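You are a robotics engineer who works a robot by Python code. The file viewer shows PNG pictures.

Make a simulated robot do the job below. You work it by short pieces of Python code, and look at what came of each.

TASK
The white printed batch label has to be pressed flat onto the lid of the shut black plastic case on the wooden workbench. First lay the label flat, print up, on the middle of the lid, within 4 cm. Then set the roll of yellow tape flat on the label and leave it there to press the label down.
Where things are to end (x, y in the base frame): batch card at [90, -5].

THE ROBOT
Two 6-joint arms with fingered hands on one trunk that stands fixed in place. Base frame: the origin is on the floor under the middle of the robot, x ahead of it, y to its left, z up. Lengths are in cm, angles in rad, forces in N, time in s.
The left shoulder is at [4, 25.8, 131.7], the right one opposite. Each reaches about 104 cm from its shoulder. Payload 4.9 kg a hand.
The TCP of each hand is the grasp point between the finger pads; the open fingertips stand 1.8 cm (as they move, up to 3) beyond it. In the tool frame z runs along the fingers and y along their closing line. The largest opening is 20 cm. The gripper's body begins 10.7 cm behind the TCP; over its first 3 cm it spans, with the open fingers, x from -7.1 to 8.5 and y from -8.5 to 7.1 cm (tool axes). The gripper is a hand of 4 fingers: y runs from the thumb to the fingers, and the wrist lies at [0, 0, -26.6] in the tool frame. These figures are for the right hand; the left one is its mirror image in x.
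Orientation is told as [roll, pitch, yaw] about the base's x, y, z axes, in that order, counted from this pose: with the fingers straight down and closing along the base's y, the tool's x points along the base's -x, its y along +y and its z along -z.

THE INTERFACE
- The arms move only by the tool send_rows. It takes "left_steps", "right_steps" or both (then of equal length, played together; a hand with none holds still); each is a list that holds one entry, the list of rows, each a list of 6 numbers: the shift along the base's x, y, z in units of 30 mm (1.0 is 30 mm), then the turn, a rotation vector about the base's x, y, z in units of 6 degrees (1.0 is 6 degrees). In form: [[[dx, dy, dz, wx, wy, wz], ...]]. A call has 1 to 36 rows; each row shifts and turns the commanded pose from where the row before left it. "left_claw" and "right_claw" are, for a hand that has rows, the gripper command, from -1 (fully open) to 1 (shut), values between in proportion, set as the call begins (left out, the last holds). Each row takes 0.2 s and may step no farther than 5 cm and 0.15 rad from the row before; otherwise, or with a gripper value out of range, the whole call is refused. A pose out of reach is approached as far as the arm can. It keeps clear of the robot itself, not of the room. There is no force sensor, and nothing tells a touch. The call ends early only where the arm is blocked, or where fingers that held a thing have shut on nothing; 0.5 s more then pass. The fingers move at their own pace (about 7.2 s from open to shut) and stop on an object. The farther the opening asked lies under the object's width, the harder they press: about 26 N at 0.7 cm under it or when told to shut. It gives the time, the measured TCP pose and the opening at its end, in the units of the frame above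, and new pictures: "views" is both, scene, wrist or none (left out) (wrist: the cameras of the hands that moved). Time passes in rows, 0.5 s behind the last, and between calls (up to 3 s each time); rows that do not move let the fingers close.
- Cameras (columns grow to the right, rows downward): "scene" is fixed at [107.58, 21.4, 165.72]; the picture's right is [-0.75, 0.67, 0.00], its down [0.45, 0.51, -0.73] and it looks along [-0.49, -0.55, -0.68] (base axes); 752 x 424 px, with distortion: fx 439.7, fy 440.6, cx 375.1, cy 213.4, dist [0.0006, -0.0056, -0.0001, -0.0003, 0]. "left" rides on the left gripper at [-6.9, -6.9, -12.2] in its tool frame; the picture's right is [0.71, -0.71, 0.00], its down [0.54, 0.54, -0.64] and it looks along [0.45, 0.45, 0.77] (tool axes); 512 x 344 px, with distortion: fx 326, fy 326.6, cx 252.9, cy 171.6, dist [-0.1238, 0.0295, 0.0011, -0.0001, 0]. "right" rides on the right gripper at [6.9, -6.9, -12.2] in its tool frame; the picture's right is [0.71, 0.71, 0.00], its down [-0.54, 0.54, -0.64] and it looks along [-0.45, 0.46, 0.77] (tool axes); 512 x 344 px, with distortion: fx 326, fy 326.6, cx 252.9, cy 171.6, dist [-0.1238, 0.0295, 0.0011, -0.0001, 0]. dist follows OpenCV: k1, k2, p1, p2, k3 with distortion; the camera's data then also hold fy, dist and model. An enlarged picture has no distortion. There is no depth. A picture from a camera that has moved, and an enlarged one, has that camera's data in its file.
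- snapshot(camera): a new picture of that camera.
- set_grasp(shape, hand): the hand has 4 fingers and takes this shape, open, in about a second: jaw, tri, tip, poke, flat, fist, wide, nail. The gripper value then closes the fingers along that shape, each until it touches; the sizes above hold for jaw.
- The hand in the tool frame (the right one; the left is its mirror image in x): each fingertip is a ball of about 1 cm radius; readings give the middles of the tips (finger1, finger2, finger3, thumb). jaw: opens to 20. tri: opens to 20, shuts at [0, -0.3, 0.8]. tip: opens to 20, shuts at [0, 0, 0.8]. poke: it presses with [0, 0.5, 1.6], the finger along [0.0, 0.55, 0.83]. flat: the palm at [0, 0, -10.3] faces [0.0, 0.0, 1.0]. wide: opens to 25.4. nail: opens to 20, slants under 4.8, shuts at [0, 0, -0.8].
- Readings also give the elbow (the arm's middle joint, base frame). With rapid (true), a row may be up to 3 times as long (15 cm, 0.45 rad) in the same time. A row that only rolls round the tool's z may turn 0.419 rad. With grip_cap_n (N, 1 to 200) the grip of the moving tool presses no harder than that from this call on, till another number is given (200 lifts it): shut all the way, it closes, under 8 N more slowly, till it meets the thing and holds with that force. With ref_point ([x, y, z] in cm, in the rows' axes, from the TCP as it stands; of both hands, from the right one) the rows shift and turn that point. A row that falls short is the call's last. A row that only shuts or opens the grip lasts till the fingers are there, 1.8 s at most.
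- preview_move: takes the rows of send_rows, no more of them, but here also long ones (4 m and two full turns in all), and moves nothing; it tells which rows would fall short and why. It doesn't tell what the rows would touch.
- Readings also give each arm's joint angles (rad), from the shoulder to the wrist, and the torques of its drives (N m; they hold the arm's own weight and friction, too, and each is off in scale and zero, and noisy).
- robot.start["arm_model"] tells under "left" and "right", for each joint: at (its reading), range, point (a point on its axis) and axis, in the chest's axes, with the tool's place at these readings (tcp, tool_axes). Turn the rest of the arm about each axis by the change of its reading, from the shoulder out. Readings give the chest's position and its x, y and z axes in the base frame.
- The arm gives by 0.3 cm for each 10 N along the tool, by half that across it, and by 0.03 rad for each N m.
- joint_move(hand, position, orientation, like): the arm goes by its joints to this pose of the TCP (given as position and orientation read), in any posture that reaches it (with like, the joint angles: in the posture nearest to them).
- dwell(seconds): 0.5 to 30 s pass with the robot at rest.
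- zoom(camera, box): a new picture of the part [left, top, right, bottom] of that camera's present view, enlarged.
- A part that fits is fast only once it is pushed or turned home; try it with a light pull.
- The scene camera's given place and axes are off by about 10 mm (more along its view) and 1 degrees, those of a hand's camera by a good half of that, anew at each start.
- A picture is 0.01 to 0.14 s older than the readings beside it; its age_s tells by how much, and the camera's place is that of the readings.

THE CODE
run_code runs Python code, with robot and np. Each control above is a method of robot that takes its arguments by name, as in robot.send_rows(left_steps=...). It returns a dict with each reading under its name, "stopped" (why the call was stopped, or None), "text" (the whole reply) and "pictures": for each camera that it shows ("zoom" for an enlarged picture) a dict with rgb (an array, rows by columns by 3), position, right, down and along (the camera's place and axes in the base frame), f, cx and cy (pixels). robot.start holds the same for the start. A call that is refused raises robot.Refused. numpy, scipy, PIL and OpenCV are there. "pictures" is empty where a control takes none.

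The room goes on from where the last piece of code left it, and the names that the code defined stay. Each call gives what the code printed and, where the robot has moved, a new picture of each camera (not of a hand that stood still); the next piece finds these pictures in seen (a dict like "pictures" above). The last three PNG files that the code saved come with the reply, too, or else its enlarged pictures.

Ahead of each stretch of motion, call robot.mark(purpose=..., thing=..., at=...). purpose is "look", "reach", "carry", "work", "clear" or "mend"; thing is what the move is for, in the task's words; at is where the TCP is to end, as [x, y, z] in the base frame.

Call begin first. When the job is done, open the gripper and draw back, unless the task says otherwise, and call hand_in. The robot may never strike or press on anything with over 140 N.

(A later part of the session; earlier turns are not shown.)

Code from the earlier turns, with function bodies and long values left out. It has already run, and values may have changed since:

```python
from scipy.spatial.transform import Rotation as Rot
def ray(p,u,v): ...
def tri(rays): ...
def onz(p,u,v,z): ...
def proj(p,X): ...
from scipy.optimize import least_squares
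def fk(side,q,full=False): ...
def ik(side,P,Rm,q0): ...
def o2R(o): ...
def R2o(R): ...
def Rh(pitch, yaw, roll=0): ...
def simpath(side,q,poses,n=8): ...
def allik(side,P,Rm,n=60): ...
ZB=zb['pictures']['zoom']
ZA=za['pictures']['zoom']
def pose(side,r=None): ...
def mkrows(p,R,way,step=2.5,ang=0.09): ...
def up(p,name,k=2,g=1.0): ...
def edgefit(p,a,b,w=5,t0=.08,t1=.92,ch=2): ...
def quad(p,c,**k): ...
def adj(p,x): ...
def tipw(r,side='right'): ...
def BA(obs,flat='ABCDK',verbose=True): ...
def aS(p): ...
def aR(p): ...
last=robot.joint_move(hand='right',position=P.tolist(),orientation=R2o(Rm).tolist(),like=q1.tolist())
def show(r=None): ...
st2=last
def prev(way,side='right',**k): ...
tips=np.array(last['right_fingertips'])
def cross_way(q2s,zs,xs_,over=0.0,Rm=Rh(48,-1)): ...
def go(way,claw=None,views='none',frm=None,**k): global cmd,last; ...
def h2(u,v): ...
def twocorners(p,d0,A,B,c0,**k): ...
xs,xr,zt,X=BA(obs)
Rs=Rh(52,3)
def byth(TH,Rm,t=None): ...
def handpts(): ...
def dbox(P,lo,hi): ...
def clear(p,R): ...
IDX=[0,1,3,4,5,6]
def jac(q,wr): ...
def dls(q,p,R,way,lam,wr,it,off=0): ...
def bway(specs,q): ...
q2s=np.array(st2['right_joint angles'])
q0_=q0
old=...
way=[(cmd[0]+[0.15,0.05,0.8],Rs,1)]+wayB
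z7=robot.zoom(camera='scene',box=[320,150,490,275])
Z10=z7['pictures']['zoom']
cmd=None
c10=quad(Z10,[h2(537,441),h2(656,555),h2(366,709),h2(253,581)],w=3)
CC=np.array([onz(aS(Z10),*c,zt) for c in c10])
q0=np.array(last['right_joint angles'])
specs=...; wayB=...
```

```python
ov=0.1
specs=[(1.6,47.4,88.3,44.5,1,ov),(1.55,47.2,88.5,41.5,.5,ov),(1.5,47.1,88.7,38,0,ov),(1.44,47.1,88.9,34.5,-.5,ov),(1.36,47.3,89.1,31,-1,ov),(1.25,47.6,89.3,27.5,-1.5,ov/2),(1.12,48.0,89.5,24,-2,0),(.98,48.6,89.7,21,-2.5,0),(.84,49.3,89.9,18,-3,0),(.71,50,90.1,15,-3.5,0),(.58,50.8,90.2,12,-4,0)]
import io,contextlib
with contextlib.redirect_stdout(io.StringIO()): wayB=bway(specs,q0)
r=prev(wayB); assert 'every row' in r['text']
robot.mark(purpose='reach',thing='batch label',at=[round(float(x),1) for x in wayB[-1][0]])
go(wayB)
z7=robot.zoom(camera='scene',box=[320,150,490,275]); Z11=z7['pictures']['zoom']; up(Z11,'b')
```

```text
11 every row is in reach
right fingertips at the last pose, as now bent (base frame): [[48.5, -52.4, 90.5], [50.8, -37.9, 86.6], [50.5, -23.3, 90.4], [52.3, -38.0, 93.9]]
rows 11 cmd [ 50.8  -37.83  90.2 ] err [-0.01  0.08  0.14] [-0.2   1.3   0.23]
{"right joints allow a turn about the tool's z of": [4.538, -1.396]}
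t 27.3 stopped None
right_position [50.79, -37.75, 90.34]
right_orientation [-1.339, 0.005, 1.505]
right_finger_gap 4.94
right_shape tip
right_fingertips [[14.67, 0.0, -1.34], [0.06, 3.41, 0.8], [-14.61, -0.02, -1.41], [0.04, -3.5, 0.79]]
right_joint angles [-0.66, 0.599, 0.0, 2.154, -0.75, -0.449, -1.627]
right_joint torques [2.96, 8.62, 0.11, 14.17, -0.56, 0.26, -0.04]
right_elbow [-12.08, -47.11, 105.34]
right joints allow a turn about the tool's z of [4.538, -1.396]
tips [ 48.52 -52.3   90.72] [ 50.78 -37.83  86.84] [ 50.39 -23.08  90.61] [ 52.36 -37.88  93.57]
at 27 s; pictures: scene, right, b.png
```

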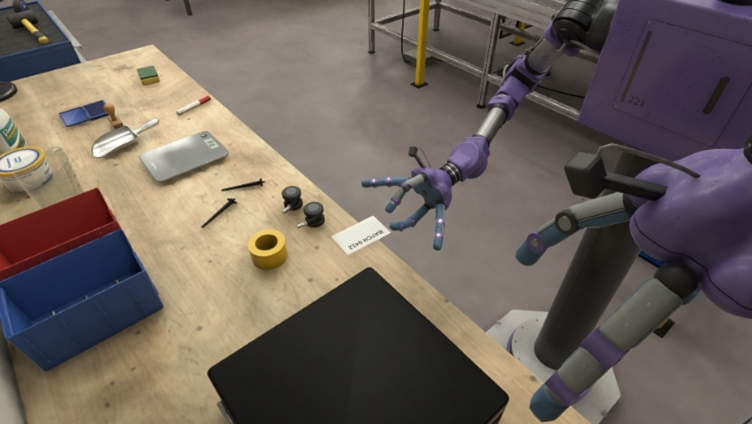

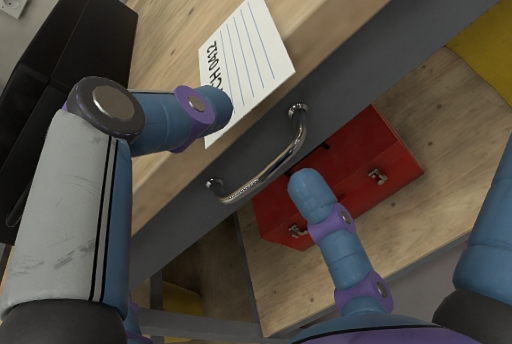

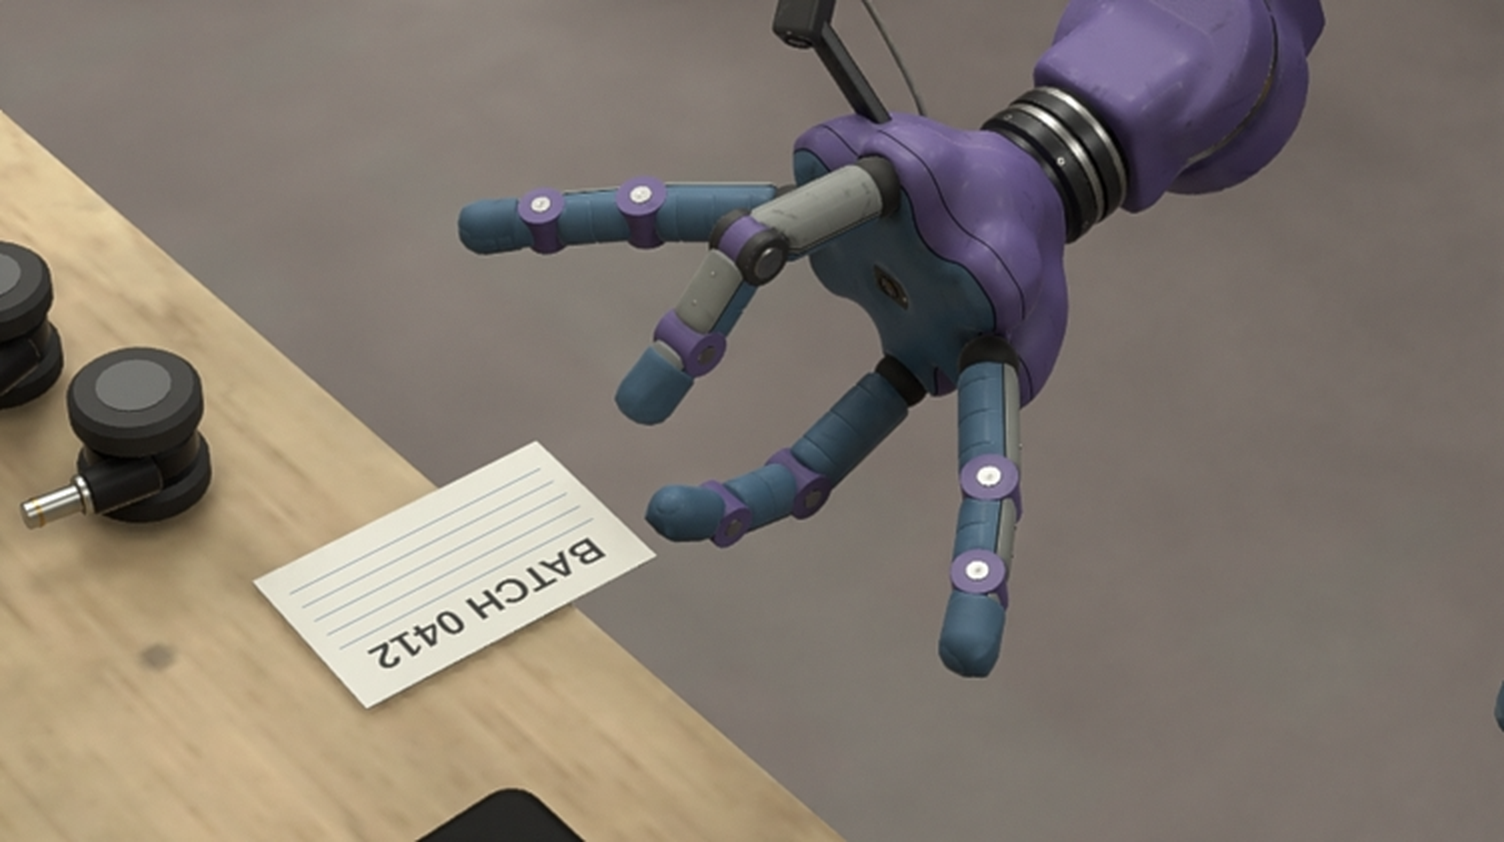

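```python
R5=seen['right']; st5=last
print([proj(aR(R5),c) for c in CC]); up(R5,'a',3)
cA=twocorners(R5,(270,14),(296,72),(205,148),(204,135),w=3); print(cA)
print(tri([ray(aR(R5),*cA[0]),ray(aS(Z10),*c10[0])]),tri([ray(aR(R5),205,148),ray(aS(Z10),*c10[1])]))
Rp=Rh(2,-4); Pp=np.array([55.95,-37.8,90.3])
path=[(Pp,Rp),([56.5,-37.8,97],Rh(6,-3)),([64,-28,110],Rh(20,5)),([84,-7,112],Rh(33,10)),([86.7,-5.6,107.5],Rh(35,10))]
simpath('right',np.array(last['right_joint angles']),path)
prev(path,step=4)
print('lid',[onz(aS(ZB),*h2(u,v),z) for z in (101,102) for u,v in [(797,100),(52,578),(1440,700)]])
print(tri([ray(aS(ZB),*h2(795,115)),ray(aR(ZA),*h2(434,268))]),tri([ray(aS(ZB),*h2(72,585)),ray(aR(ZA),*h2(122,573))]))
```

```text
[array([299.34,  71.71]), array([207.48, 150.35]), array([200.04,  49.16]), array([260.42, -14.74])]
[array([295.27,  70.98]), array([204.78, 149.05])]
(array([ 54.84, -41.37,  90.11]), [0.01, 0.01]) (array([ 55.57, -33.8 ,  90.12]), [0.05, 0.05])
[ 55.95 -37.8   90.3 ] q [-0.49  0.4   0.    1.95 -1.59 -0.28 -1.03] err 0.00 worst 0.00 maxdq 0.14 elbow [ -9.25 -40.48  99.88] wrist [ 29.46 -35.95  91.24]
[ 56.5 -37.8  97. ] q [-0.51  0.62  0.    2.15 -0.71 -0.44 -1.66] err 0.00 worst 0.00 maxdq 0.14 elbow [ -8.09 -47.37 103.56] wrist [ 30.11 -36.42  99.79]
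[ 64. -28. 110.] q [-0.    0.34  0.    2.3   0.56 -1.23 -2.63] err 0.00 worst 0.00 maxdq 0.25 elbow [  7.21 -38.09  96.46] wrist [ 39.13 -30.18 119.09]
[ 84.  -7. 112.] q [ 0.65 -0.36  0.    1.53  0.2  -1.42 -2.87] err 0.00 worst 0.00 maxdq 0.21 elbow [ 27.83 -12.6  106.  ] wrist [ 62.06 -10.87 126.47]
[ 86.7  -5.6 107.5] q [ 0.69 -0.34  0.    1.36  0.15 -1.3  -2.87] err 0.00 worst 0.00 maxdq 0.02 elbow [ 28.91 -13.24 106.71] wrist [ 65.27  -9.38 122.74]
20 right hand would fall short: row 14, 15, 16, 17, 18, 19, 20 (row 14: the arm would meet the robot's body; short by 2.9 cm and 0.017 rad; no clear posture reaches the last pose from here; it does with the tool turned by [-0.052, 0.262, 0.0] rad about the base axes)
right fingertips at the last pose, as now bent (base frame): [[88.3, -20.2, 108.0], [85.5, -5.9, 104.0], [83.1, 8.5, 108.1], [89.4, -5.2, 109.7]]
lid [array([ 72.24, -21.91, 101.  ]), array([106.46, -22.43, 101.  ]), array([ 72.97,  12.46, 101.  ]), array([ 72.78, -21.25, 102.  ]), array([106.49, -21.76, 102.  ]), array([ 73.5,  12.6, 102. ])]
(array([ 73.37, -20.76, 101.92]), [0.04, 0.04]) (array([106.08, -21.11, 101.94]), [0.01, 0.01])
at 27 s; pictures: scene, a.png
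```

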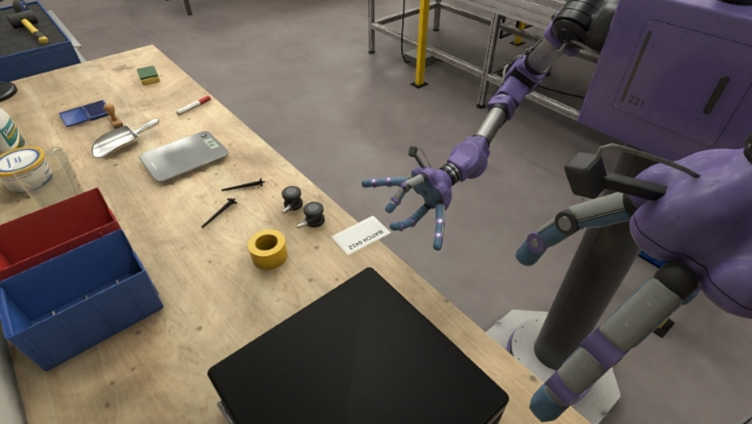

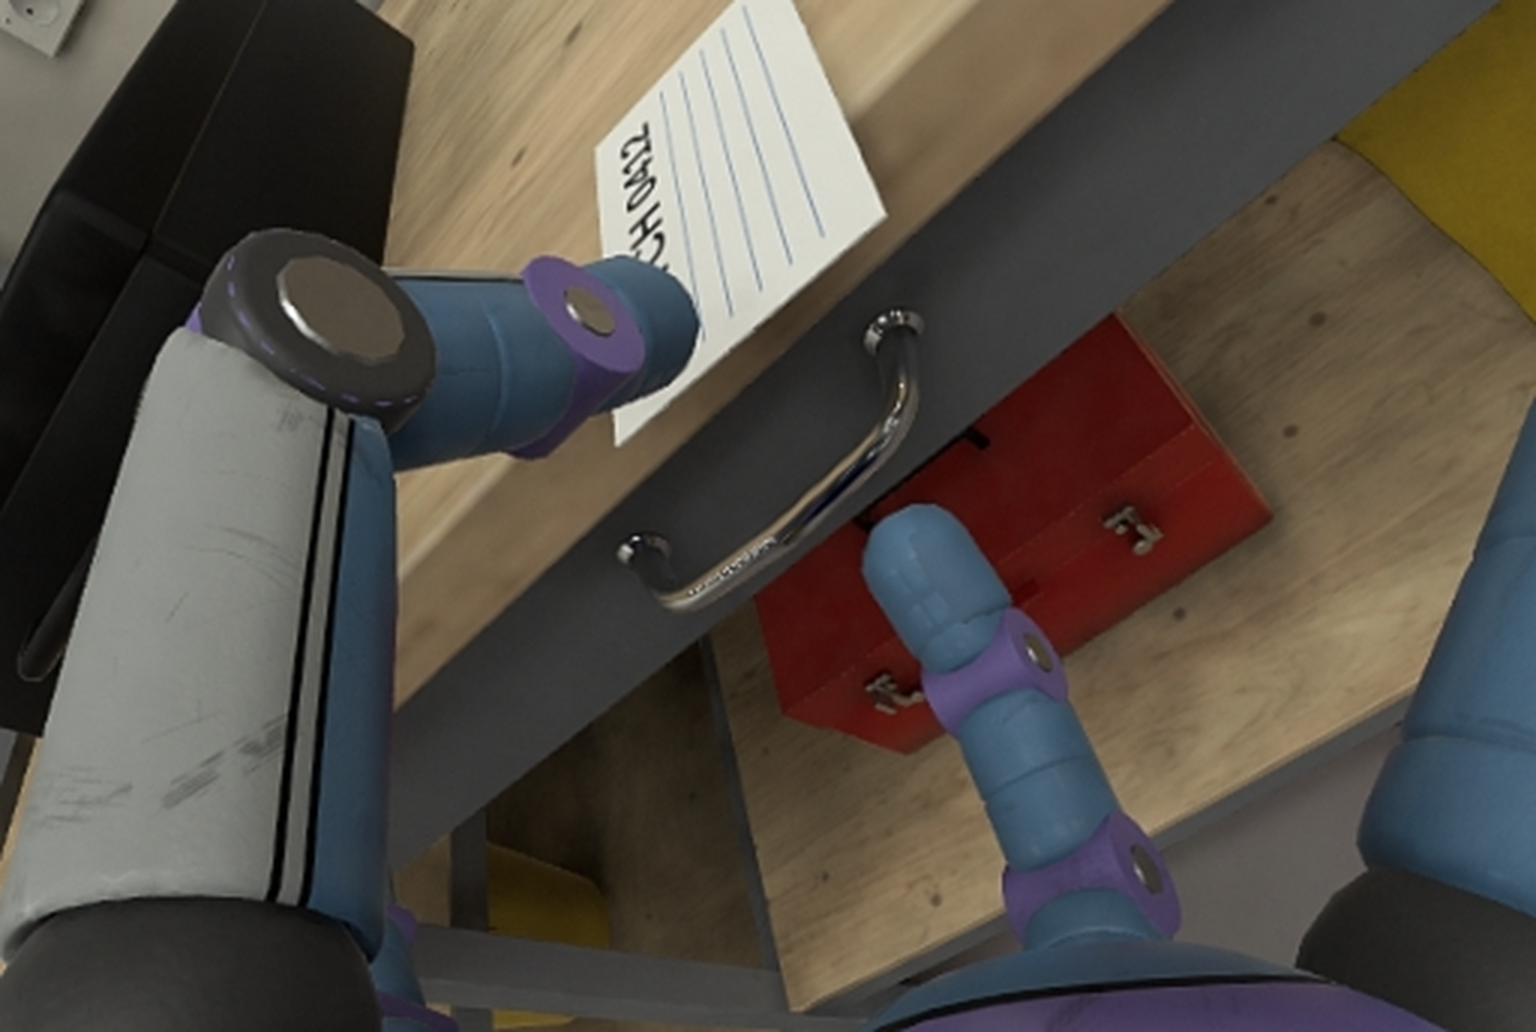

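```python
def pv(way,step=6,ang=.15):
    p,R=pose('right'); rows=mkrows(p,R,way,step=step,ang=ang)
    return robot.preview_move(right_steps=[rows])['text'].split('\n')[0]
LID=102.05
def placepose(pitch,yaw,c=(90,-5),L=11.85,h=0):
    d=np.array([np.cos(np.radians(yaw)),np.sin(np.radians(yaw)),0])
    far=np.array([c[0],c[1],LID+h])+6.35*d; Rm=Rh(pitch,yaw)
    return far-L*Rm[:,2],Rm
pre=[(Pp,Rp),([56.5,-37.8,97],Rh(6,-3)),([66,-32,111],Rh(22,3)),([82,-18,113],Rh(35,10))]
for cy in (-5,-6.5):
  for pitch,yaw in [(35,12),(35,16),(40,12),(40,16),(40,20),(45,12),(45,18),(45,23),(50,12),(50,20)]:
    P,Rm=placepose(pitch,yaw,(90.5,cy))
    q,e=ik('rfree',P,Rm,[.55,-.3,0,1.5,.1,-1.2,-2.9])
    print(cy,pitch,yaw,P,q,pv(pre+[(P,Rm)])[:120])
```

```text
-5 35 12 [ 87.22  -5.7  108.85] [ 0.72 -0.32  0.    1.35  0.22 -1.33 -2.89] right hand would fall short: row 14 (row 14: the arm would meet the robot's body; short by 3.7 cm and 0.017 rad; no clea
-5 35 16 [ 87.27  -5.93 108.85] [ 0.73 -0.29  0.    1.35  0.32 -1.35 -2.96] every row is in reach
-5 40 12 [ 87.83  -5.57 109.67] [ 0.82 -0.31  0.    1.26  0.26 -1.45 -2.82] every row is in reach
-5 40 16 [ 87.88  -5.75 109.67] [ 0.82 -0.28  0.    1.26  0.35 -1.46 -2.89] every row is in reach
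-5 40 20 [ 87.94  -5.93 109.67] [ 0.83 -0.25  0.    1.26  0.45 -1.48 -2.95] every row is in reach
-5 45 12 [ 88.52  -5.42 110.43] [ 0.92 -0.3   0.    1.15  0.3  -1.55 -2.75] every row is in reach
-5 45 18 [ 88.57  -5.63 110.43] [ 0.92 -0.26  0.    1.15  0.42 -1.56 -2.86] every row is in reach
-5 45 23 [ 88.63  -5.79 110.43] [ 0.94 -0.22  0.    1.13  0.53 -1.57 -2.94] every row is in reach
-5 50 12 [ 89.26  -5.26 111.13] [ 1.03 -0.28  0.    1.01  0.35 -1.62 -2.7 ] every row is in reach
-5 50 20 [ 89.31  -5.43 111.13] [ 1.04 -0.24  0.    1.    0.49 -1.63 -2.84] every row is in reach
-6.5 35 12 [ 87.22  -7.2  108.85] [ 0.72 -0.29  0.    1.37  0.25 -1.35 -2.9 ] right hand would fall short: row 14 (row 14: the arm would meet the robot's body; short by 0.8 cm and 0.0 rad; no clear 
-6.5 35 16 [ 87.27  -7.43 108.85] [ 0.73 -0.26  0.    1.36  0.36 -1.36 -2.96] every row is in reach
-6.5 40 12 [ 87.83  -7.07 109.67] [ 0.81 -0.28  0.    1.28  0.29 -1.46 -2.83] every row is in reach
-6.5 40 16 [ 87.88  -7.25 109.67] [ 0.82 -0.25  0.    1.28  0.39 -1.48 -2.89] every row is in reach
-6.5 40 20 [ 87.94  -7.43 109.67] [ 0.83 -0.22  0.    1.27  0.48 -1.49 -2.96] every row is in reach
-6.5 45 12 [ 88.52  -6.92 110.43] [ 0.91 -0.27  0.    1.17  0.33 -1.56 -2.76] every row is in reach
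-6.5 45 18 [ 88.57  -7.13 110.43] [ 0.92 -0.23  0.    1.17  0.46 -1.57 -2.86] every row is in reach
-6.5 45 23 [ 88.63  -7.29 110.43] [ 0.93 -0.2   0.    1.15  0.56 -1.59 -2.95] every row is in reach
-6.5 50 12 [ 89.26  -6.76 111.13] [ 1.02 -0.26  0.    1.03  0.38 -1.63 -2.71] every row is in reach
-6.5 50 20 [ 89.31  -6.93 111.13] [ 1.03 -0.22  0.    1.02  0.51 -1.64 -2.85] every row is in reach
at 27 s; pictures: scene
```

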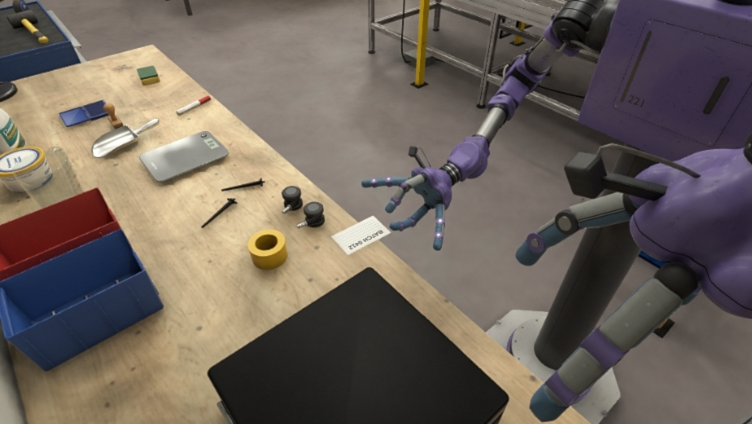

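```python
Rp=Rh(1.5,-4); Pp=np.array([56.0,-37.75,90.2])
robot.mark(purpose='reach',thing='batch label',at=Pp.tolist())
go([([54.6,-37.75,90.2],Rh(3,-4),4),(Pp,Rp,3)],claw=0.72)
t=tipw(last); mid=(t[1]+t[3])/2; print('mid',mid)
if abs(mid[2]-90.25)<0.3 and abs(mid[0]-56.8)<0.4:
    go([(Pp,Rp,7)],claw=1.0,grip_cap_n=14)
z7=robot.zoom(camera='scene',box=[320,180,440,270]); Z12=z7['pictures']['zoom']; up(Z12,'b')
```

```text
rows 7 cmd [ 56.   -37.75  90.2 ] err [0.2  0.2  0.04] [-0.21  1.25  0.63]
{"right joints allow a turn about the tool's z of": [4.189, -1.92]}
t 29.1 stopped None
right_position [56.2, -37.55, 90.24]
right_orientation [-1.523, 0.005, 1.512]
right_finger_gap 2.84
right_shape tip
right_fingertips [[14.17, 0.0, -0.98], [0.02, 2.42, 0.79], [-14.5, 0.01, -1.16], [0.0, -2.47, 0.82]]
right_joint angles [-0.485, 0.405, 0.0, 1.946, -1.548, -0.26, -1.089]
right_joint torques [5.11, 6.99, -0.22, 14.78, -0.23, -0.67, -0.02]
right_elbow [-9.3, -40.61, 99.76]
right joints allow a turn about the tool's z of [4.189, -1.92]
tips [ 54.39 -51.64  90.36] [ 56.87 -37.62  87.79] [ 55.89 -23.01  90.21] [ 57.14 -37.59  92.67]
mid [ 57.   -37.61  90.23]
rows 7 cmd [ 56.   -37.75  90.2 ] err [0.19 0.21 0.04] [-0.21  1.25  0.63]
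{"right joints allow a turn about the tool's z of": [4.189, -1.92]}
t 31.8 stopped None
right_position [56.19, -37.54, 90.24]
right_orientation [-1.523, 0.005, 1.512]
right_finger_gap 0.02
right_shape tip
right_fingertips [[12.07, 0.02, 0.53], [-0.01, 0.86, 0.74], [-12.35, 0.05, 0.32], [-0.01, -0.79, 0.69]]
right_joint angles [-0.485, 0.407, 0.0, 1.946, -1.546, -0.26, -1.091]
right_joint torques [5.33, 7.3, -0.34, 14.5, -0.32, -0.72, -0.03]
right_elbow [-9.3, -40.61, 99.76]
right joints allow a turn about the tool's z of [4.189, -1.92]
tips [ 56.01 -49.62  90.26] [ 56.89 -37.58  89.35] [ 57.23 -25.23  90.11] [ 56.92 -37.57  91.  ]
at 32 s; pictures: scene, right, b.png
```

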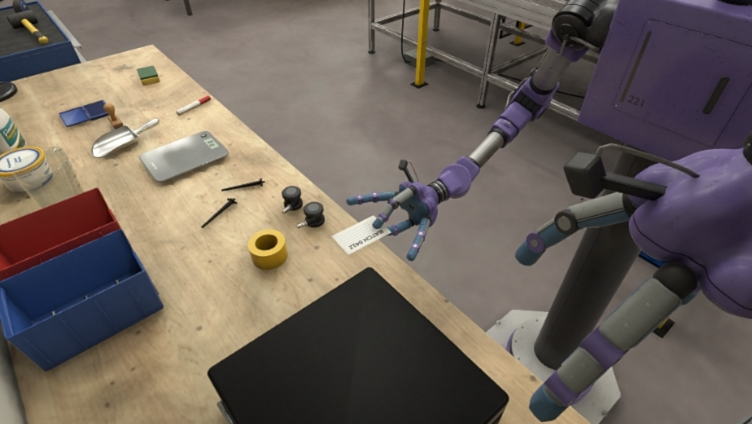

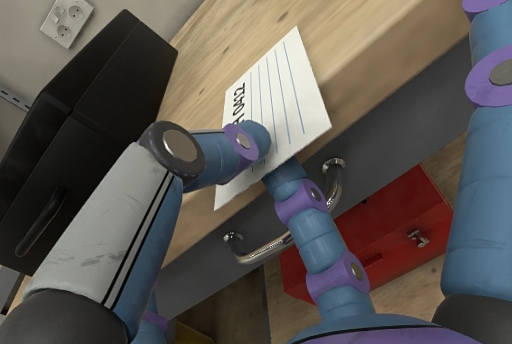

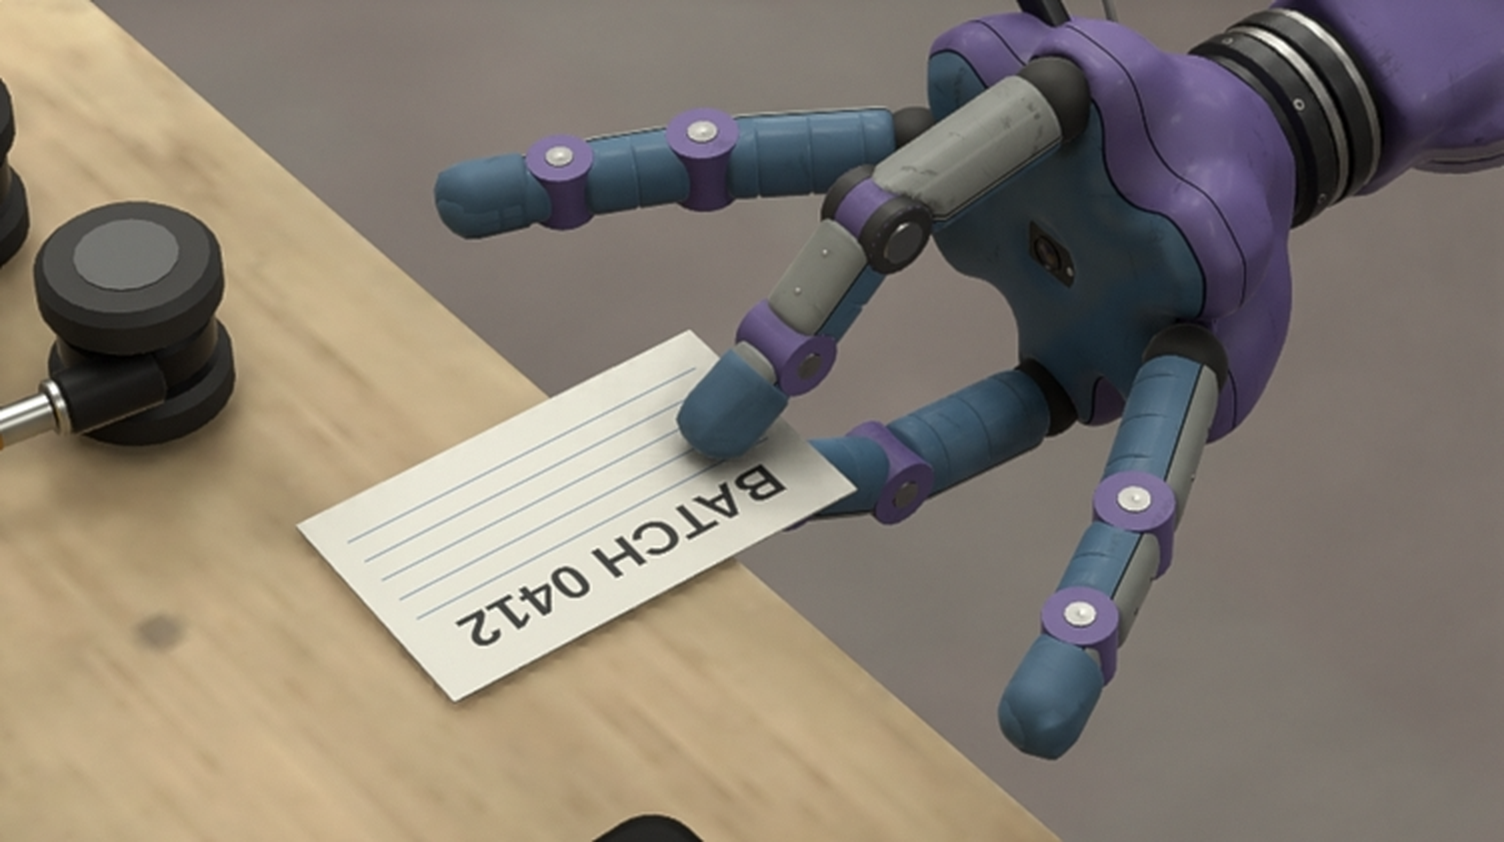

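```python
R6=seen['right']; st6=last
from scipy.interpolate import PchipInterpolator, CubicSpline
def spline(keys,n,ease=True):
    K=np.array(keys,float)
    d=np.r_[0,np.cumsum(np.linalg.norm(np.diff(K[:,:3],axis=0),axis=1)+0.3*np.linalg.norm(np.diff(K[:,3:],axis=0),axis=1))]
    f=PchipInterpolator(d/d[-1],K); u=np.linspace(0,1,n+1)[1:]
    if ease: u=0.3*u+0.7*(3*u**2-2*u**3)
    return [(k[:3],Rh(*k[3:]),1) for k in f(u)]
way=[([55.85,-37.75,90.7],Rp,1),([55.7,-37.75,91.6],Rp,1),([55.6,-37.75,93],Rh(2,-4),1),([55.7,-37.7,94.8],Rh(3,-4),1),([56,-37.6,96.8],Rh(5,-3.5),1),([56.6,-37.4,98.6],Rh(7,-3),1),([57.1,-37.2,99.8],Rh(8,-3),1)]
print(pv(way))
robot.mark(purpose='carry',thing='batch label',at=[87.4,-5.9,109.7])
go(way)
z7=robot.zoom(camera='scene',box=[320,150,450,250]); Z13=z7['pictures']['zoom']; up(Z13,'b')
```

```text
every row is in reach
rows 7 cmd [ 57.1 -37.2  99.8] err [-0.01  0.37 -0.3 ] [-0.11  1.33  0.49]
{"right joints allow a turn about the tool's z of": [4.887, -1.047]}
t 33.8 stopped None
right_position [57.09, -36.83, 99.5]
right_orientation [-1.408, 0.003, 1.527]
right_finger_gap 0.05
right_shape tip
right_fingertips [[12.07, 0.02, 0.53], [-0.01, 0.86, 0.74], [-11.71, -0.1, 0.57], [-0.01, -0.79, 0.69]]
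right_joint angles [-0.48, 0.681, 0.0, 2.224, -0.374, -0.562, -1.866]
right_joint torques [6.59, 9.71, 0.03, 13.64, -0.8, 0.5, -0.03]
right_elbow [-6.61, -49.29, 104.71]
right joints allow a turn about the tool's z of [4.887, -1.047]
tips [ 57.08 -48.91  99.43] [ 57.68 -36.85  98.53] [ 58.18 -25.16  99.47] [ 57.9  -36.85 100.17]
at 34 s; pictures: scene, right, b.png
```

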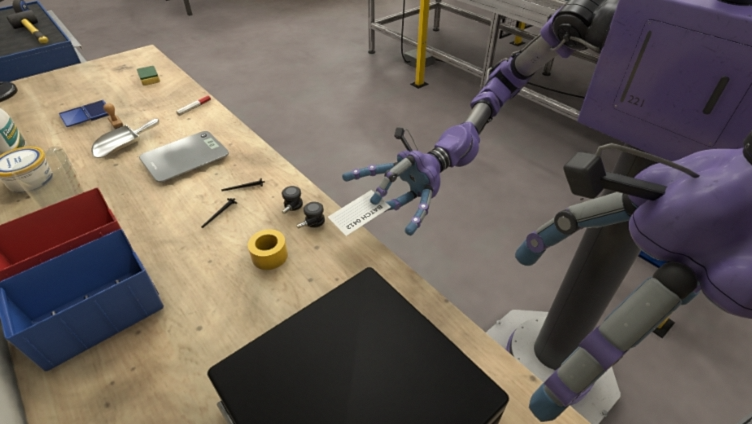

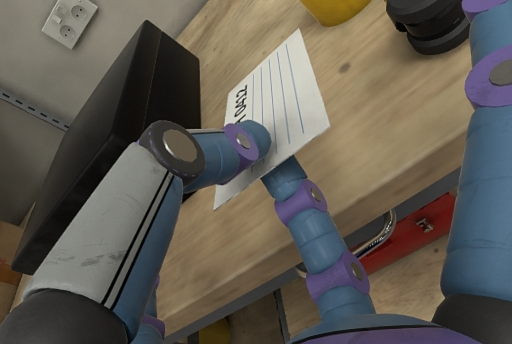

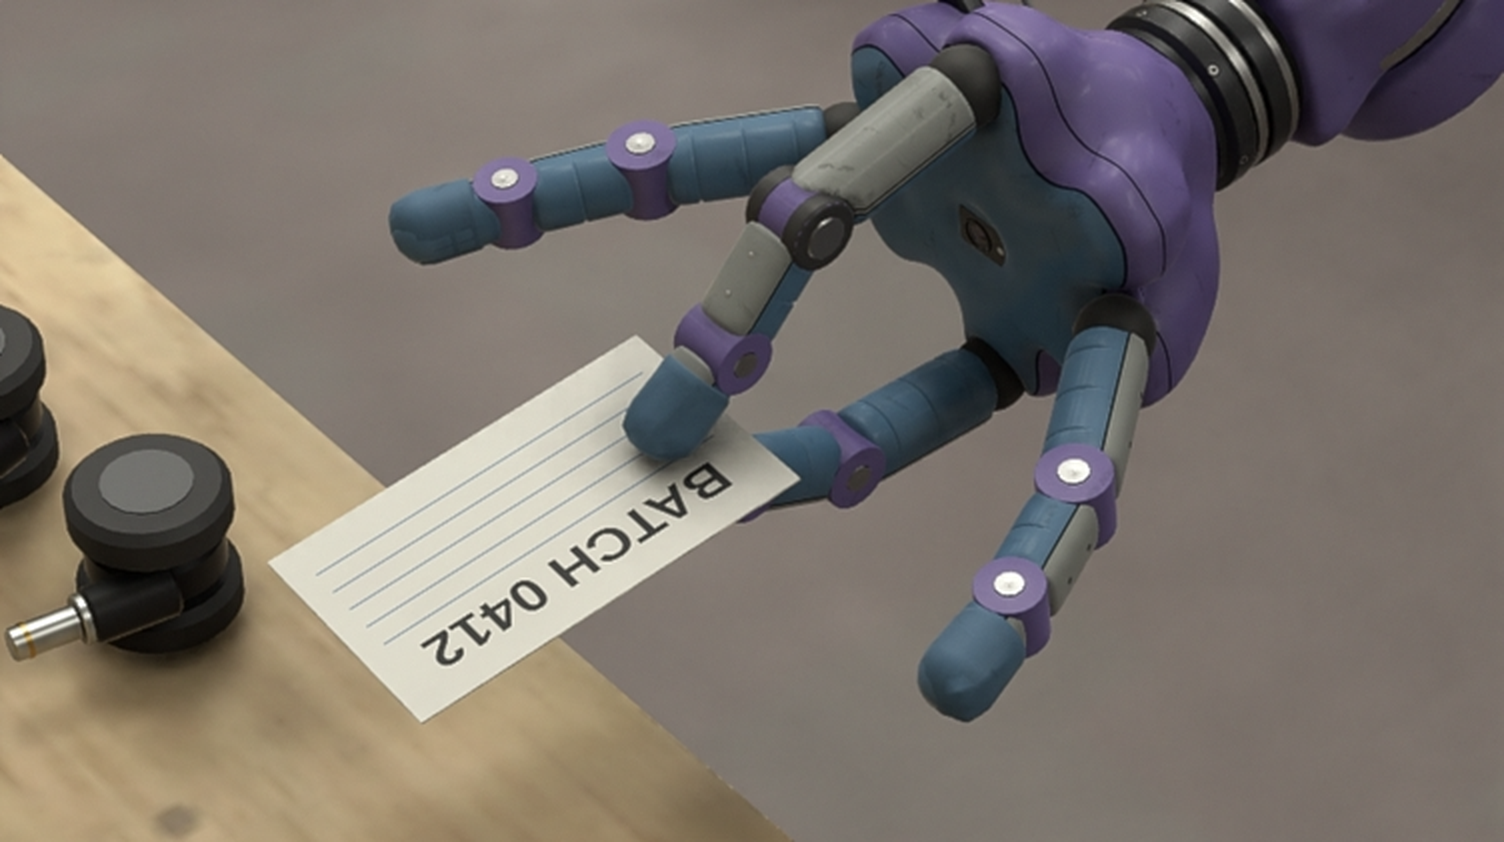

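```python
R7=seen['right']; st7=last
c13=quad(Z13,[h2(636,335),h2(800,480),h2(422,722),h2(268,563)],w=3)
CARD=np.array([[0,-3.81,0],[0,3.81,0],[12.7,3.81,0],[12.7,-3.81,0]])
def fitcard(views,x0):
    def f(x):
        W=x[:3]+CARD@Rot.from_euler('xyz',x[3:]).as_matrix().T
        return np.concatenate([(proj(p,W[i])-uv)/p['f']*np.linalg.norm(W[i]-p['position']) for p,i,uv in views])
    r=least_squares(f,x0); x=r.x; print('res',abs(r.fun).max().round(2),'rpy',np.degrees(x[3:]))
    return x[:3]+CARD@Rot.from_euler('xyz',x[3:]).as_matrix().T
wc=[(330,127),(214,209.5),(227,94),(299.5,28.5)]
W=fitcard([(aS(Z13),i,c13[i]) for i in range(4)]+[(aR(R7),i,wc[i]) for i in range(4)],[56,-37,99.6,0,.16,-.06])
p,R=pose('right'); CT=(W-p)@R; print(CT)
P,Rm=placepose(40,18,(90.7,-4.8),L=11.6,h=2.5); print(P)
keys=[[*cmd[0],8,-3],[62,-35.5,107.5,16,0],[73,-29,113,28,6],[83,-17,114,37,13],[*P,40,18]]
way=spline(keys,19); print(max(np.linalg.norm(np.array(r_[:3]))*3 for r_ in mkrows(*cmd,way)))
for w_ in way[::2]: print(w_[0],(w_[0]+CT@w_[1].T)[2],w_[0]+w_[1]@[-14.5,0,0],w_[0]+w_[1]@[0,7.1,-11])
t_=pv(way); print(t_); assert 'every' in t_
go(way)
z7=robot.zoom(camera='scene',box=[200,230,520,424]); Z14=z7['pictures']['zoom']; up(Z14,'b',2,.7)
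```

```text
res 0.15 rpy [ 0.01  8.17 -4.21]
[[ 4.01  0.05 -1.02]
 [-3.6  -0.01 -0.8 ]
 [-3.24 -0.27 11.89]
 [ 4.38 -0.21 11.67]]
[ 88.29  -5.58 112.01]
3.69867638707367
[ 57.57 -37.11 100.86] [ 69.5  -34.43  99.28] [ 58.25 -22.62 100.86] [ 45.61 -36.54  95.55]
[ 59.34 -36.56 104.21] [ 71.11 -33.64 101.99] [ 59.74 -22.06 104.21] [ 47.11 -36.22  99.56]
[ 62.37 -35.34 107.82] [ 73.84 -32.06 104.7 ] [ 62.32 -20.84 107.82] [ 49.81 -35.39 104.14]
[ 67.2  -32.9  110.94] [ 78.14 -29.13 106.71] [ 66.49 -18.42 110.94] [ 54.35 -33.53 108.51]
[ 72.8  -29.16 112.97] [ 83.05 -24.86 107.65] [ 71.31 -14.74 112.97] [ 59.82 -30.5  111.81]
[ 77.82 -24.19 113.66] [ 87.33 -19.38 107.46] [ 75.52  -9.88 113.66] [ 64.9  -26.27 113.62]
[ 82.12 -18.4  113.99] [ 90.94 -13.17 107.15] [ 79.04  -4.23 113.99] [ 69.35 -21.18 114.79]
[ 85.2  -13.   113.65] [ 93.53  -7.43 106.47] [ 81.47   1.02 113.65] [ 72.6  -16.35 114.93]
[ 87.23  -8.43 112.72] [ 95.23  -2.62 105.34] [ 83.03   5.45 112.72] [ 74.79 -12.2  114.25]
[ 88.29  -5.58 112.01] [ 96.12   0.36 104.57] [ 83.81   8.21 112.01] [ 75.93  -9.6  113.64]
every row is in reach
rows 19 cmd [ 88.29  -5.58 112.01] err [ 0.06  0.07 -0.11] [-0.53  1.25  0.46]
{"right joints allow a turn about the tool's z of": [5.76, 0.0]}
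t 38.1 stopped None
right_position [88.35, -5.51, 111.9]
right_orientation [-0.849, 0.002, 1.893]
right_finger_gap 0.05
right_shape tip
right_fingertips [[12.07, 0.02, 0.53], [-0.01, 0.86, 0.74], [-11.71, -0.1, 0.57], [0.05, -0.86, 0.63]]
right_joint angles [0.888, -0.26, 0.0, 1.22, 0.428, -1.527, -2.89]
right_joint torques [31.85, -4.44, 0.01, 13.79, 0.27, 1.34, 0.03]
right_elbow [34.21, -16.2, 111.62]
right joints allow a turn about the tool's z of [5.76, 0.0]
tips [ 92.54 -16.84 111.56] [ 88.34  -5.51 110.77] [ 85.11   5.75 111.58] [ 89.35  -5.23 112.13]
at 38 s; pictures: scene, right, b.png
```

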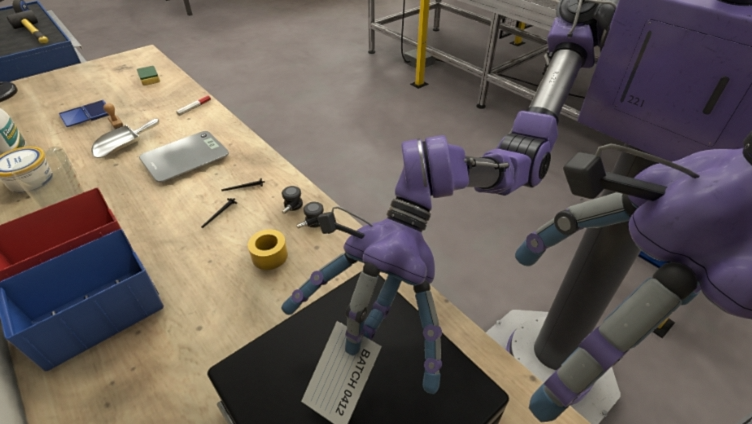

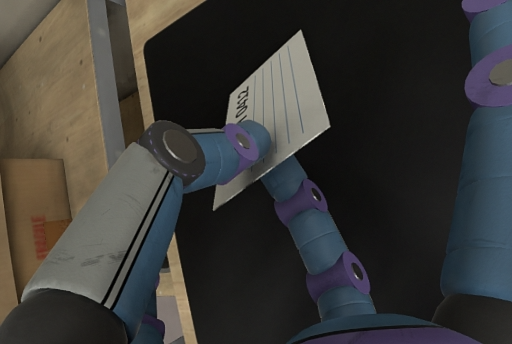

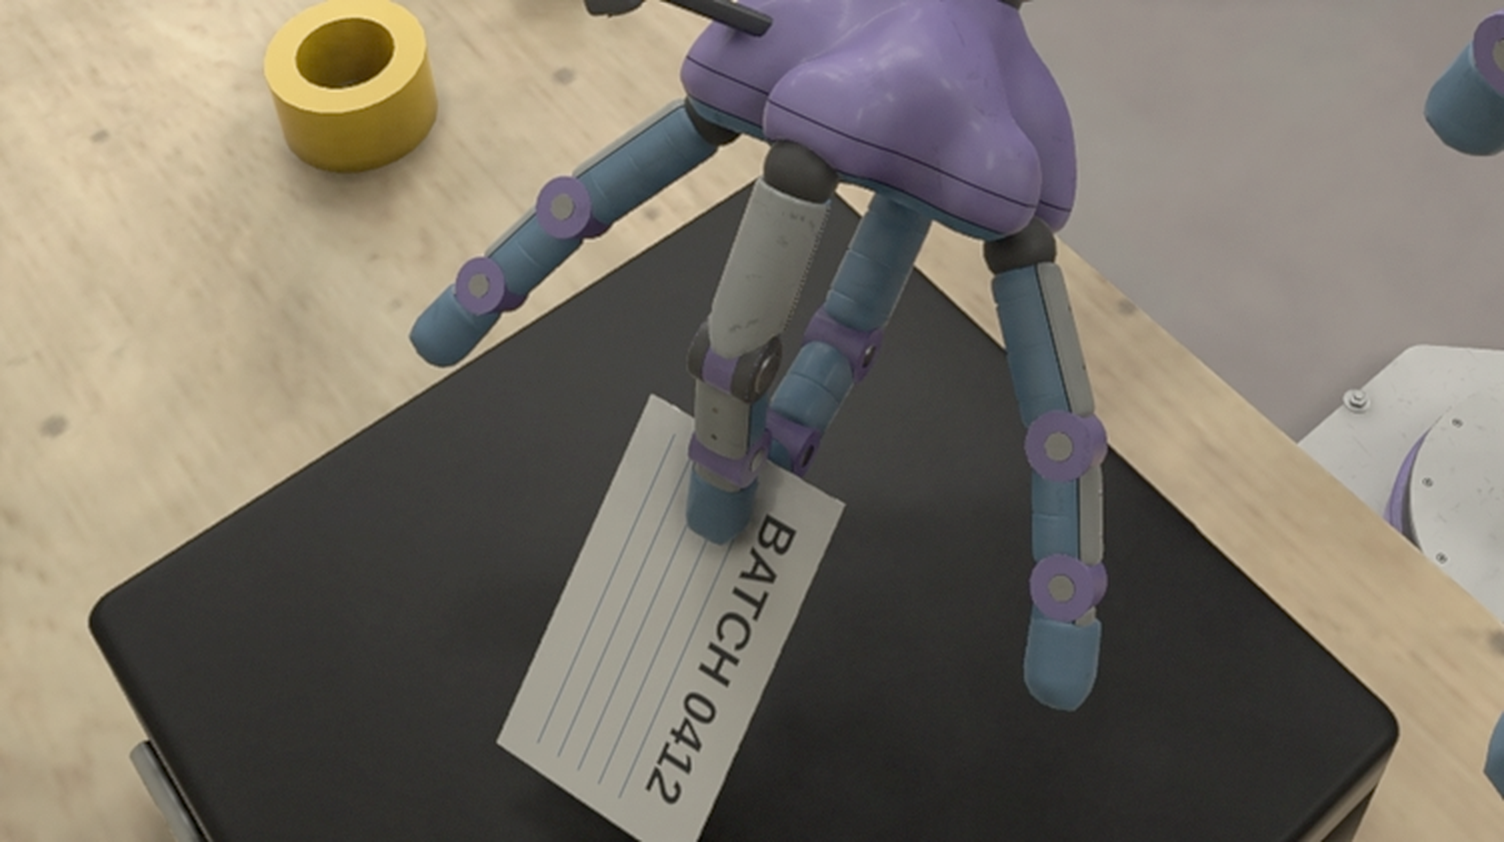

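```python
R8=seen['right']; st8=last
def onx(p,u,v,x):
    o,d=ray(p,u,v); return o+d*(x-o[0])/d[0]
def ony(p,u,v,y):
    o,d=ray(p,u,v); return o+d*(y-o[1])/d[1]
def online(l,u,v):
    l=l/np.linalg.norm(l[:2]); return np.array([u,v])-l[:2]*(l@[u,v,1])
up(R7,'a',3,.6); up(R8,'c',3,.6)
for a,b in [((140,22),(110,52)),((90,72),(60,104))]:
    l=edgefit(R7,a,b,w=6,ch=1); print([(online(l,*c),onx(aR(R7),*online(l,*c),106.3)) for c in (a,b)])
l=edgefit(R8,(180,258),(197,338),ch=0); print('left edge',[onz(aR(R8),*online(l,*c),101.8) for c in [(180,258),(197,338),(146,60)]])
l=edgefit(R8,(152,37),(200,4),ch=0); print('far edge',[onz(aR(R8),*online(l,*c),101.8) for c in [(152,37),(200,4)]])
wc=[(330,127),(213.5,209.5),(227,95),(301.5,29.5)]
W=fitcard([(aS(Z14),i,h2(*c)) for i,c in [(0,(651,394)),(1,(846,504)),(3,(497,742))]]+[(aR(R8),i,wc[i]) for i in range(4)],[88,-5,112,0,.7,.3]); print(W)
p,R=pose('right'); print((W-p)@R); print(p+CT@R.T)
```

```text
[(array([141.89,  23.54]), array([106.3 , -20.67, 102.14])), (array([115.22,  56.25]), array([106.3 , -12.22, 102.56]))]
[(array([89.03, 71.19]), array([106.3 ,  -6.37, 104.92])), (array([ 61.06, 104.88]), array([106.3 ,   4.16, 105.91]))]
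left edge [array([ 83. ,  12.5, 101.8]), array([ 74.54,  12.64, 101.8 ]), array([105.58,  13.08, 101.8 ])]
far edge [array([107.33,  10.25, 101.8 ]), array([107.16,   2.92, 101.8 ])]
res 0.15 rpy [-0.03 40.41 16.57]
[[ 88.82  -9.58 112.29]
 [ 86.64  -2.27 112.29]
 [ 95.91   0.48 104.06]
 [ 98.09  -6.82 104.06]]
[[ 4.01  0.27 -0.89]
 [-3.61  0.09 -0.71]
 [-3.31 -0.11 11.99]
 [ 4.31  0.06 11.81]]
[[ 88.87  -9.57 112.54]
 [ 86.65  -2.28 112.43]
 [ 95.96   0.43 104.24]
 [ 98.18  -6.86 104.35]]
at 38 s; pictures: a.png, c.png
```

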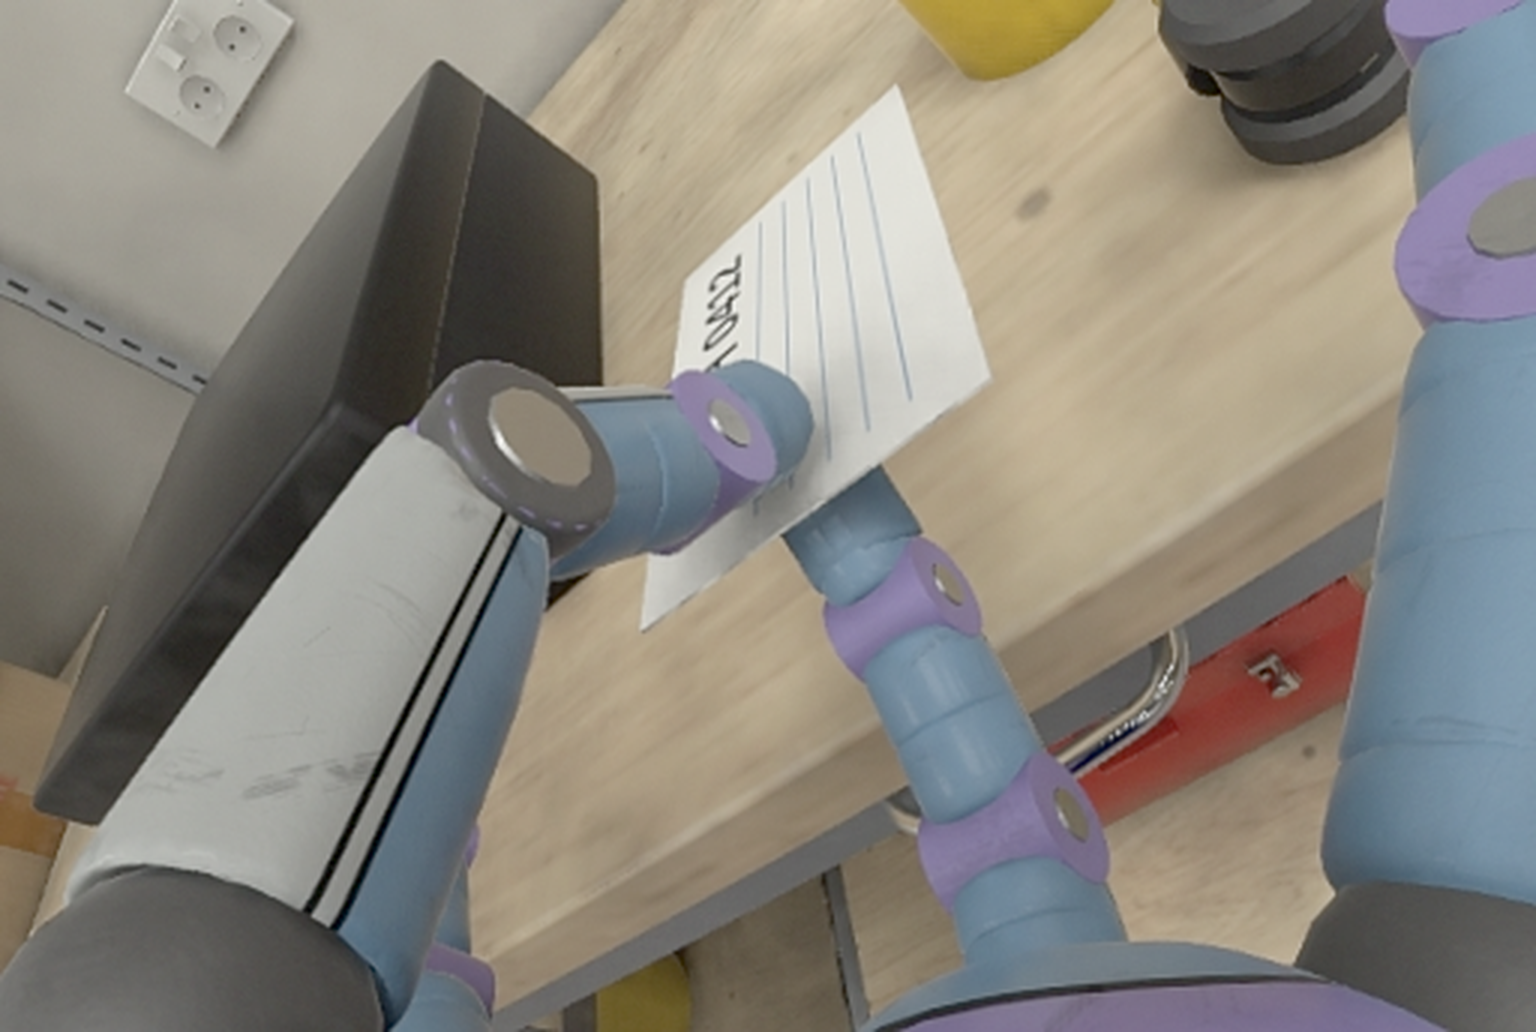

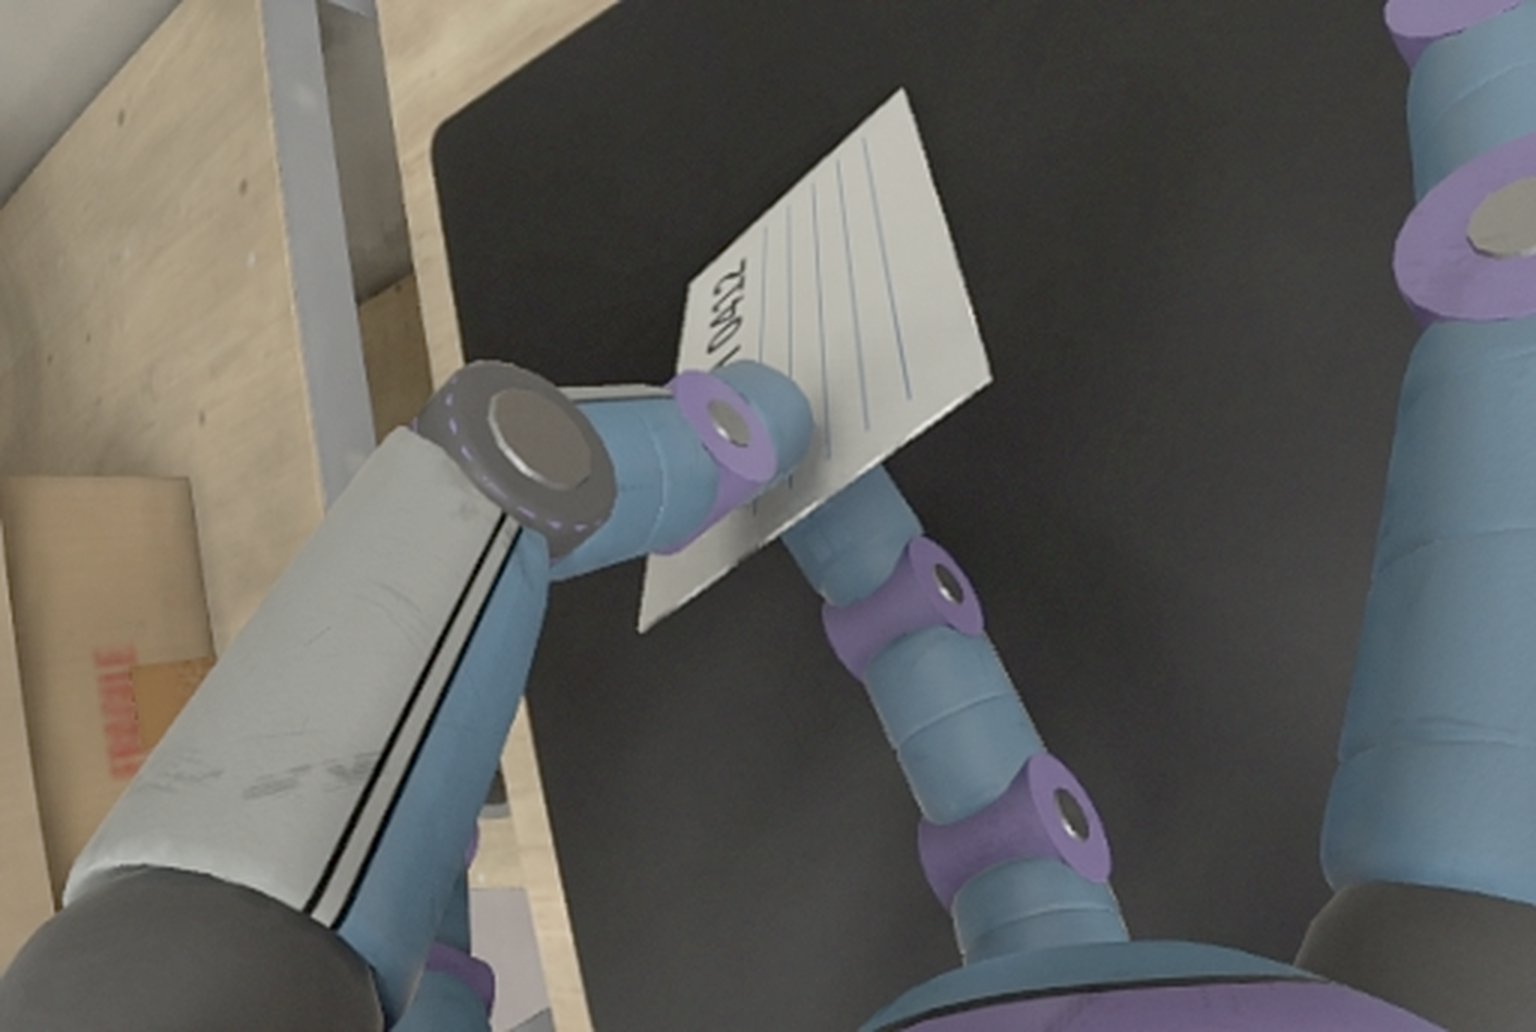

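```python
l=edgefit(R7,(141,25),(75,115),w=5,ch=1); print([onx(aR(R7),*online(l,*c),106.3) for c in [(141,25),(108,70),(75,115)]])
LID=102.15
Pd=cmd[0]+[0,0.15,-1.9]; F=np.array([97.0,-3.05,LID]); hd=np.array([np.cos(np.radians(16.5)),np.sin(np.radians(16.5)),0])
b0=Pd+Rh(40,18)@[0,3,.8]; s0=(F-b0)@hd; lat=(b0-F)-hd*((b0-F)@hd); lat[2]=0; print('s0',s0,'h0',b0[2]-LID,lat)
def ballpose(s_,h,th,yw=18):
    return [*(F-hd*s_+lat+[0,0,h]-Rh(th,yw)@[0,3,.8]),th,yw]
keys=[[*Pd,40,18],ballpose(10.9,3.7,47),ballpose(11.35,2.6,56),ballpose(11.7,1.85,64)]
arc=spline(keys,12)
out=spline([keys[-1],ballpose(13.3,1.7,68),ballpose(15.3,1.9,71)],4)
print(np.array(keys))
simpath('right',np.array(last['right_joint angles']),[(Pd,Rh(40,18))]+[w_[:2] for w_ in arc[3::4]+out],n=2)
print(pv([(Pd,Rh(40,18),3)]+arc+out))
```

```text
[array([106.3 , -20.34, 102.32]), array([106.3 ,  -8.85, 102.26]), array([106.3 ,   4.79, 102.43])]
s0 10.345311834144756 h0 5.1439728552576724 [-0.04  0.15  0.  ]
[[ 88.29  -5.43 110.11  40.    18.  ]
 [ 88.07  -5.49 108.48  47.    18.  ]
 [ 88.01  -5.5  107.09  56.    18.  ]
 [ 87.97  -5.5  106.03  64.    18.  ]]
[ 88.29  -5.43 110.11] q [ 0.84 -0.27  0.    1.24  0.39 -1.46 -2.92] err 0.00 worst 0.00 maxdq 0.03 elbow [ 33.05 -15.96 110.2 ] wrist [ 68.93 -11.73 127.19]
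[ 88.09  -5.49 108.7 ] q [ 0.9  -0.26  0.    1.15  0.41 -1.55 -2.86] err 0.00 worst 0.00 maxdq 0.05 elbow [ 34.24 -16.14 111.82] wrist [ 70.5  -11.2  127.78]
[ 88.01  -5.5  107.  ] q [ 1.04 -0.25  0.    0.93  0.46 -1.68 -2.77] err 0.00 worst 0.00 maxdq 0.13 elbow [ 36.89 -16.57 116.34] wrist [ 74.12 -10.01 129.19]
[ 87.97  -5.5  106.03] q [ 1.18 -0.24  0.    0.69  0.48 -1.71 -2.73] err 0.00 worst 0.00 maxdq 0.13 elbow [ 38.78 -16.92 120.99] wrist [ 76.9   -9.1  129.92]
[ 87.48  -5.64 105.86] q [ 1.19 -0.24  0.    0.67  0.49 -1.74 -2.72] err 0.00 worst 0.00 maxdq 0.01 elbow [ 38.9  -16.93 121.39] wrist [ 77.06  -9.03 130.07]
[ 86.53  -5.92 105.72] q [ 1.2  -0.24  0.    0.67  0.52 -1.8  -2.69] err 0.00 worst 0.00 maxdq 0.03 elbow [ 38.96 -16.92 121.61] wrist [ 77.1   -8.99 130.36]
[ 85.44  -6.24 105.73] q [ 1.19 -0.24  0.    0.69  0.55 -1.88 -2.66] err 0.00 worst 0.00 maxdq 0.04 elbow [ 38.84 -16.87 121.23] wrist [ 76.82  -9.05 130.71]
[ 84.74  -6.45 105.78] q [ 1.17 -0.24  0.    0.73  0.56 -1.92 -2.63] err 0.00 worst 0.00 maxdq 0.02 elbow [ 38.68 -16.82 120.76] wrist [ 76.51  -9.13 130.91]
every row is in reach
at 38 s; pictures: scene
```

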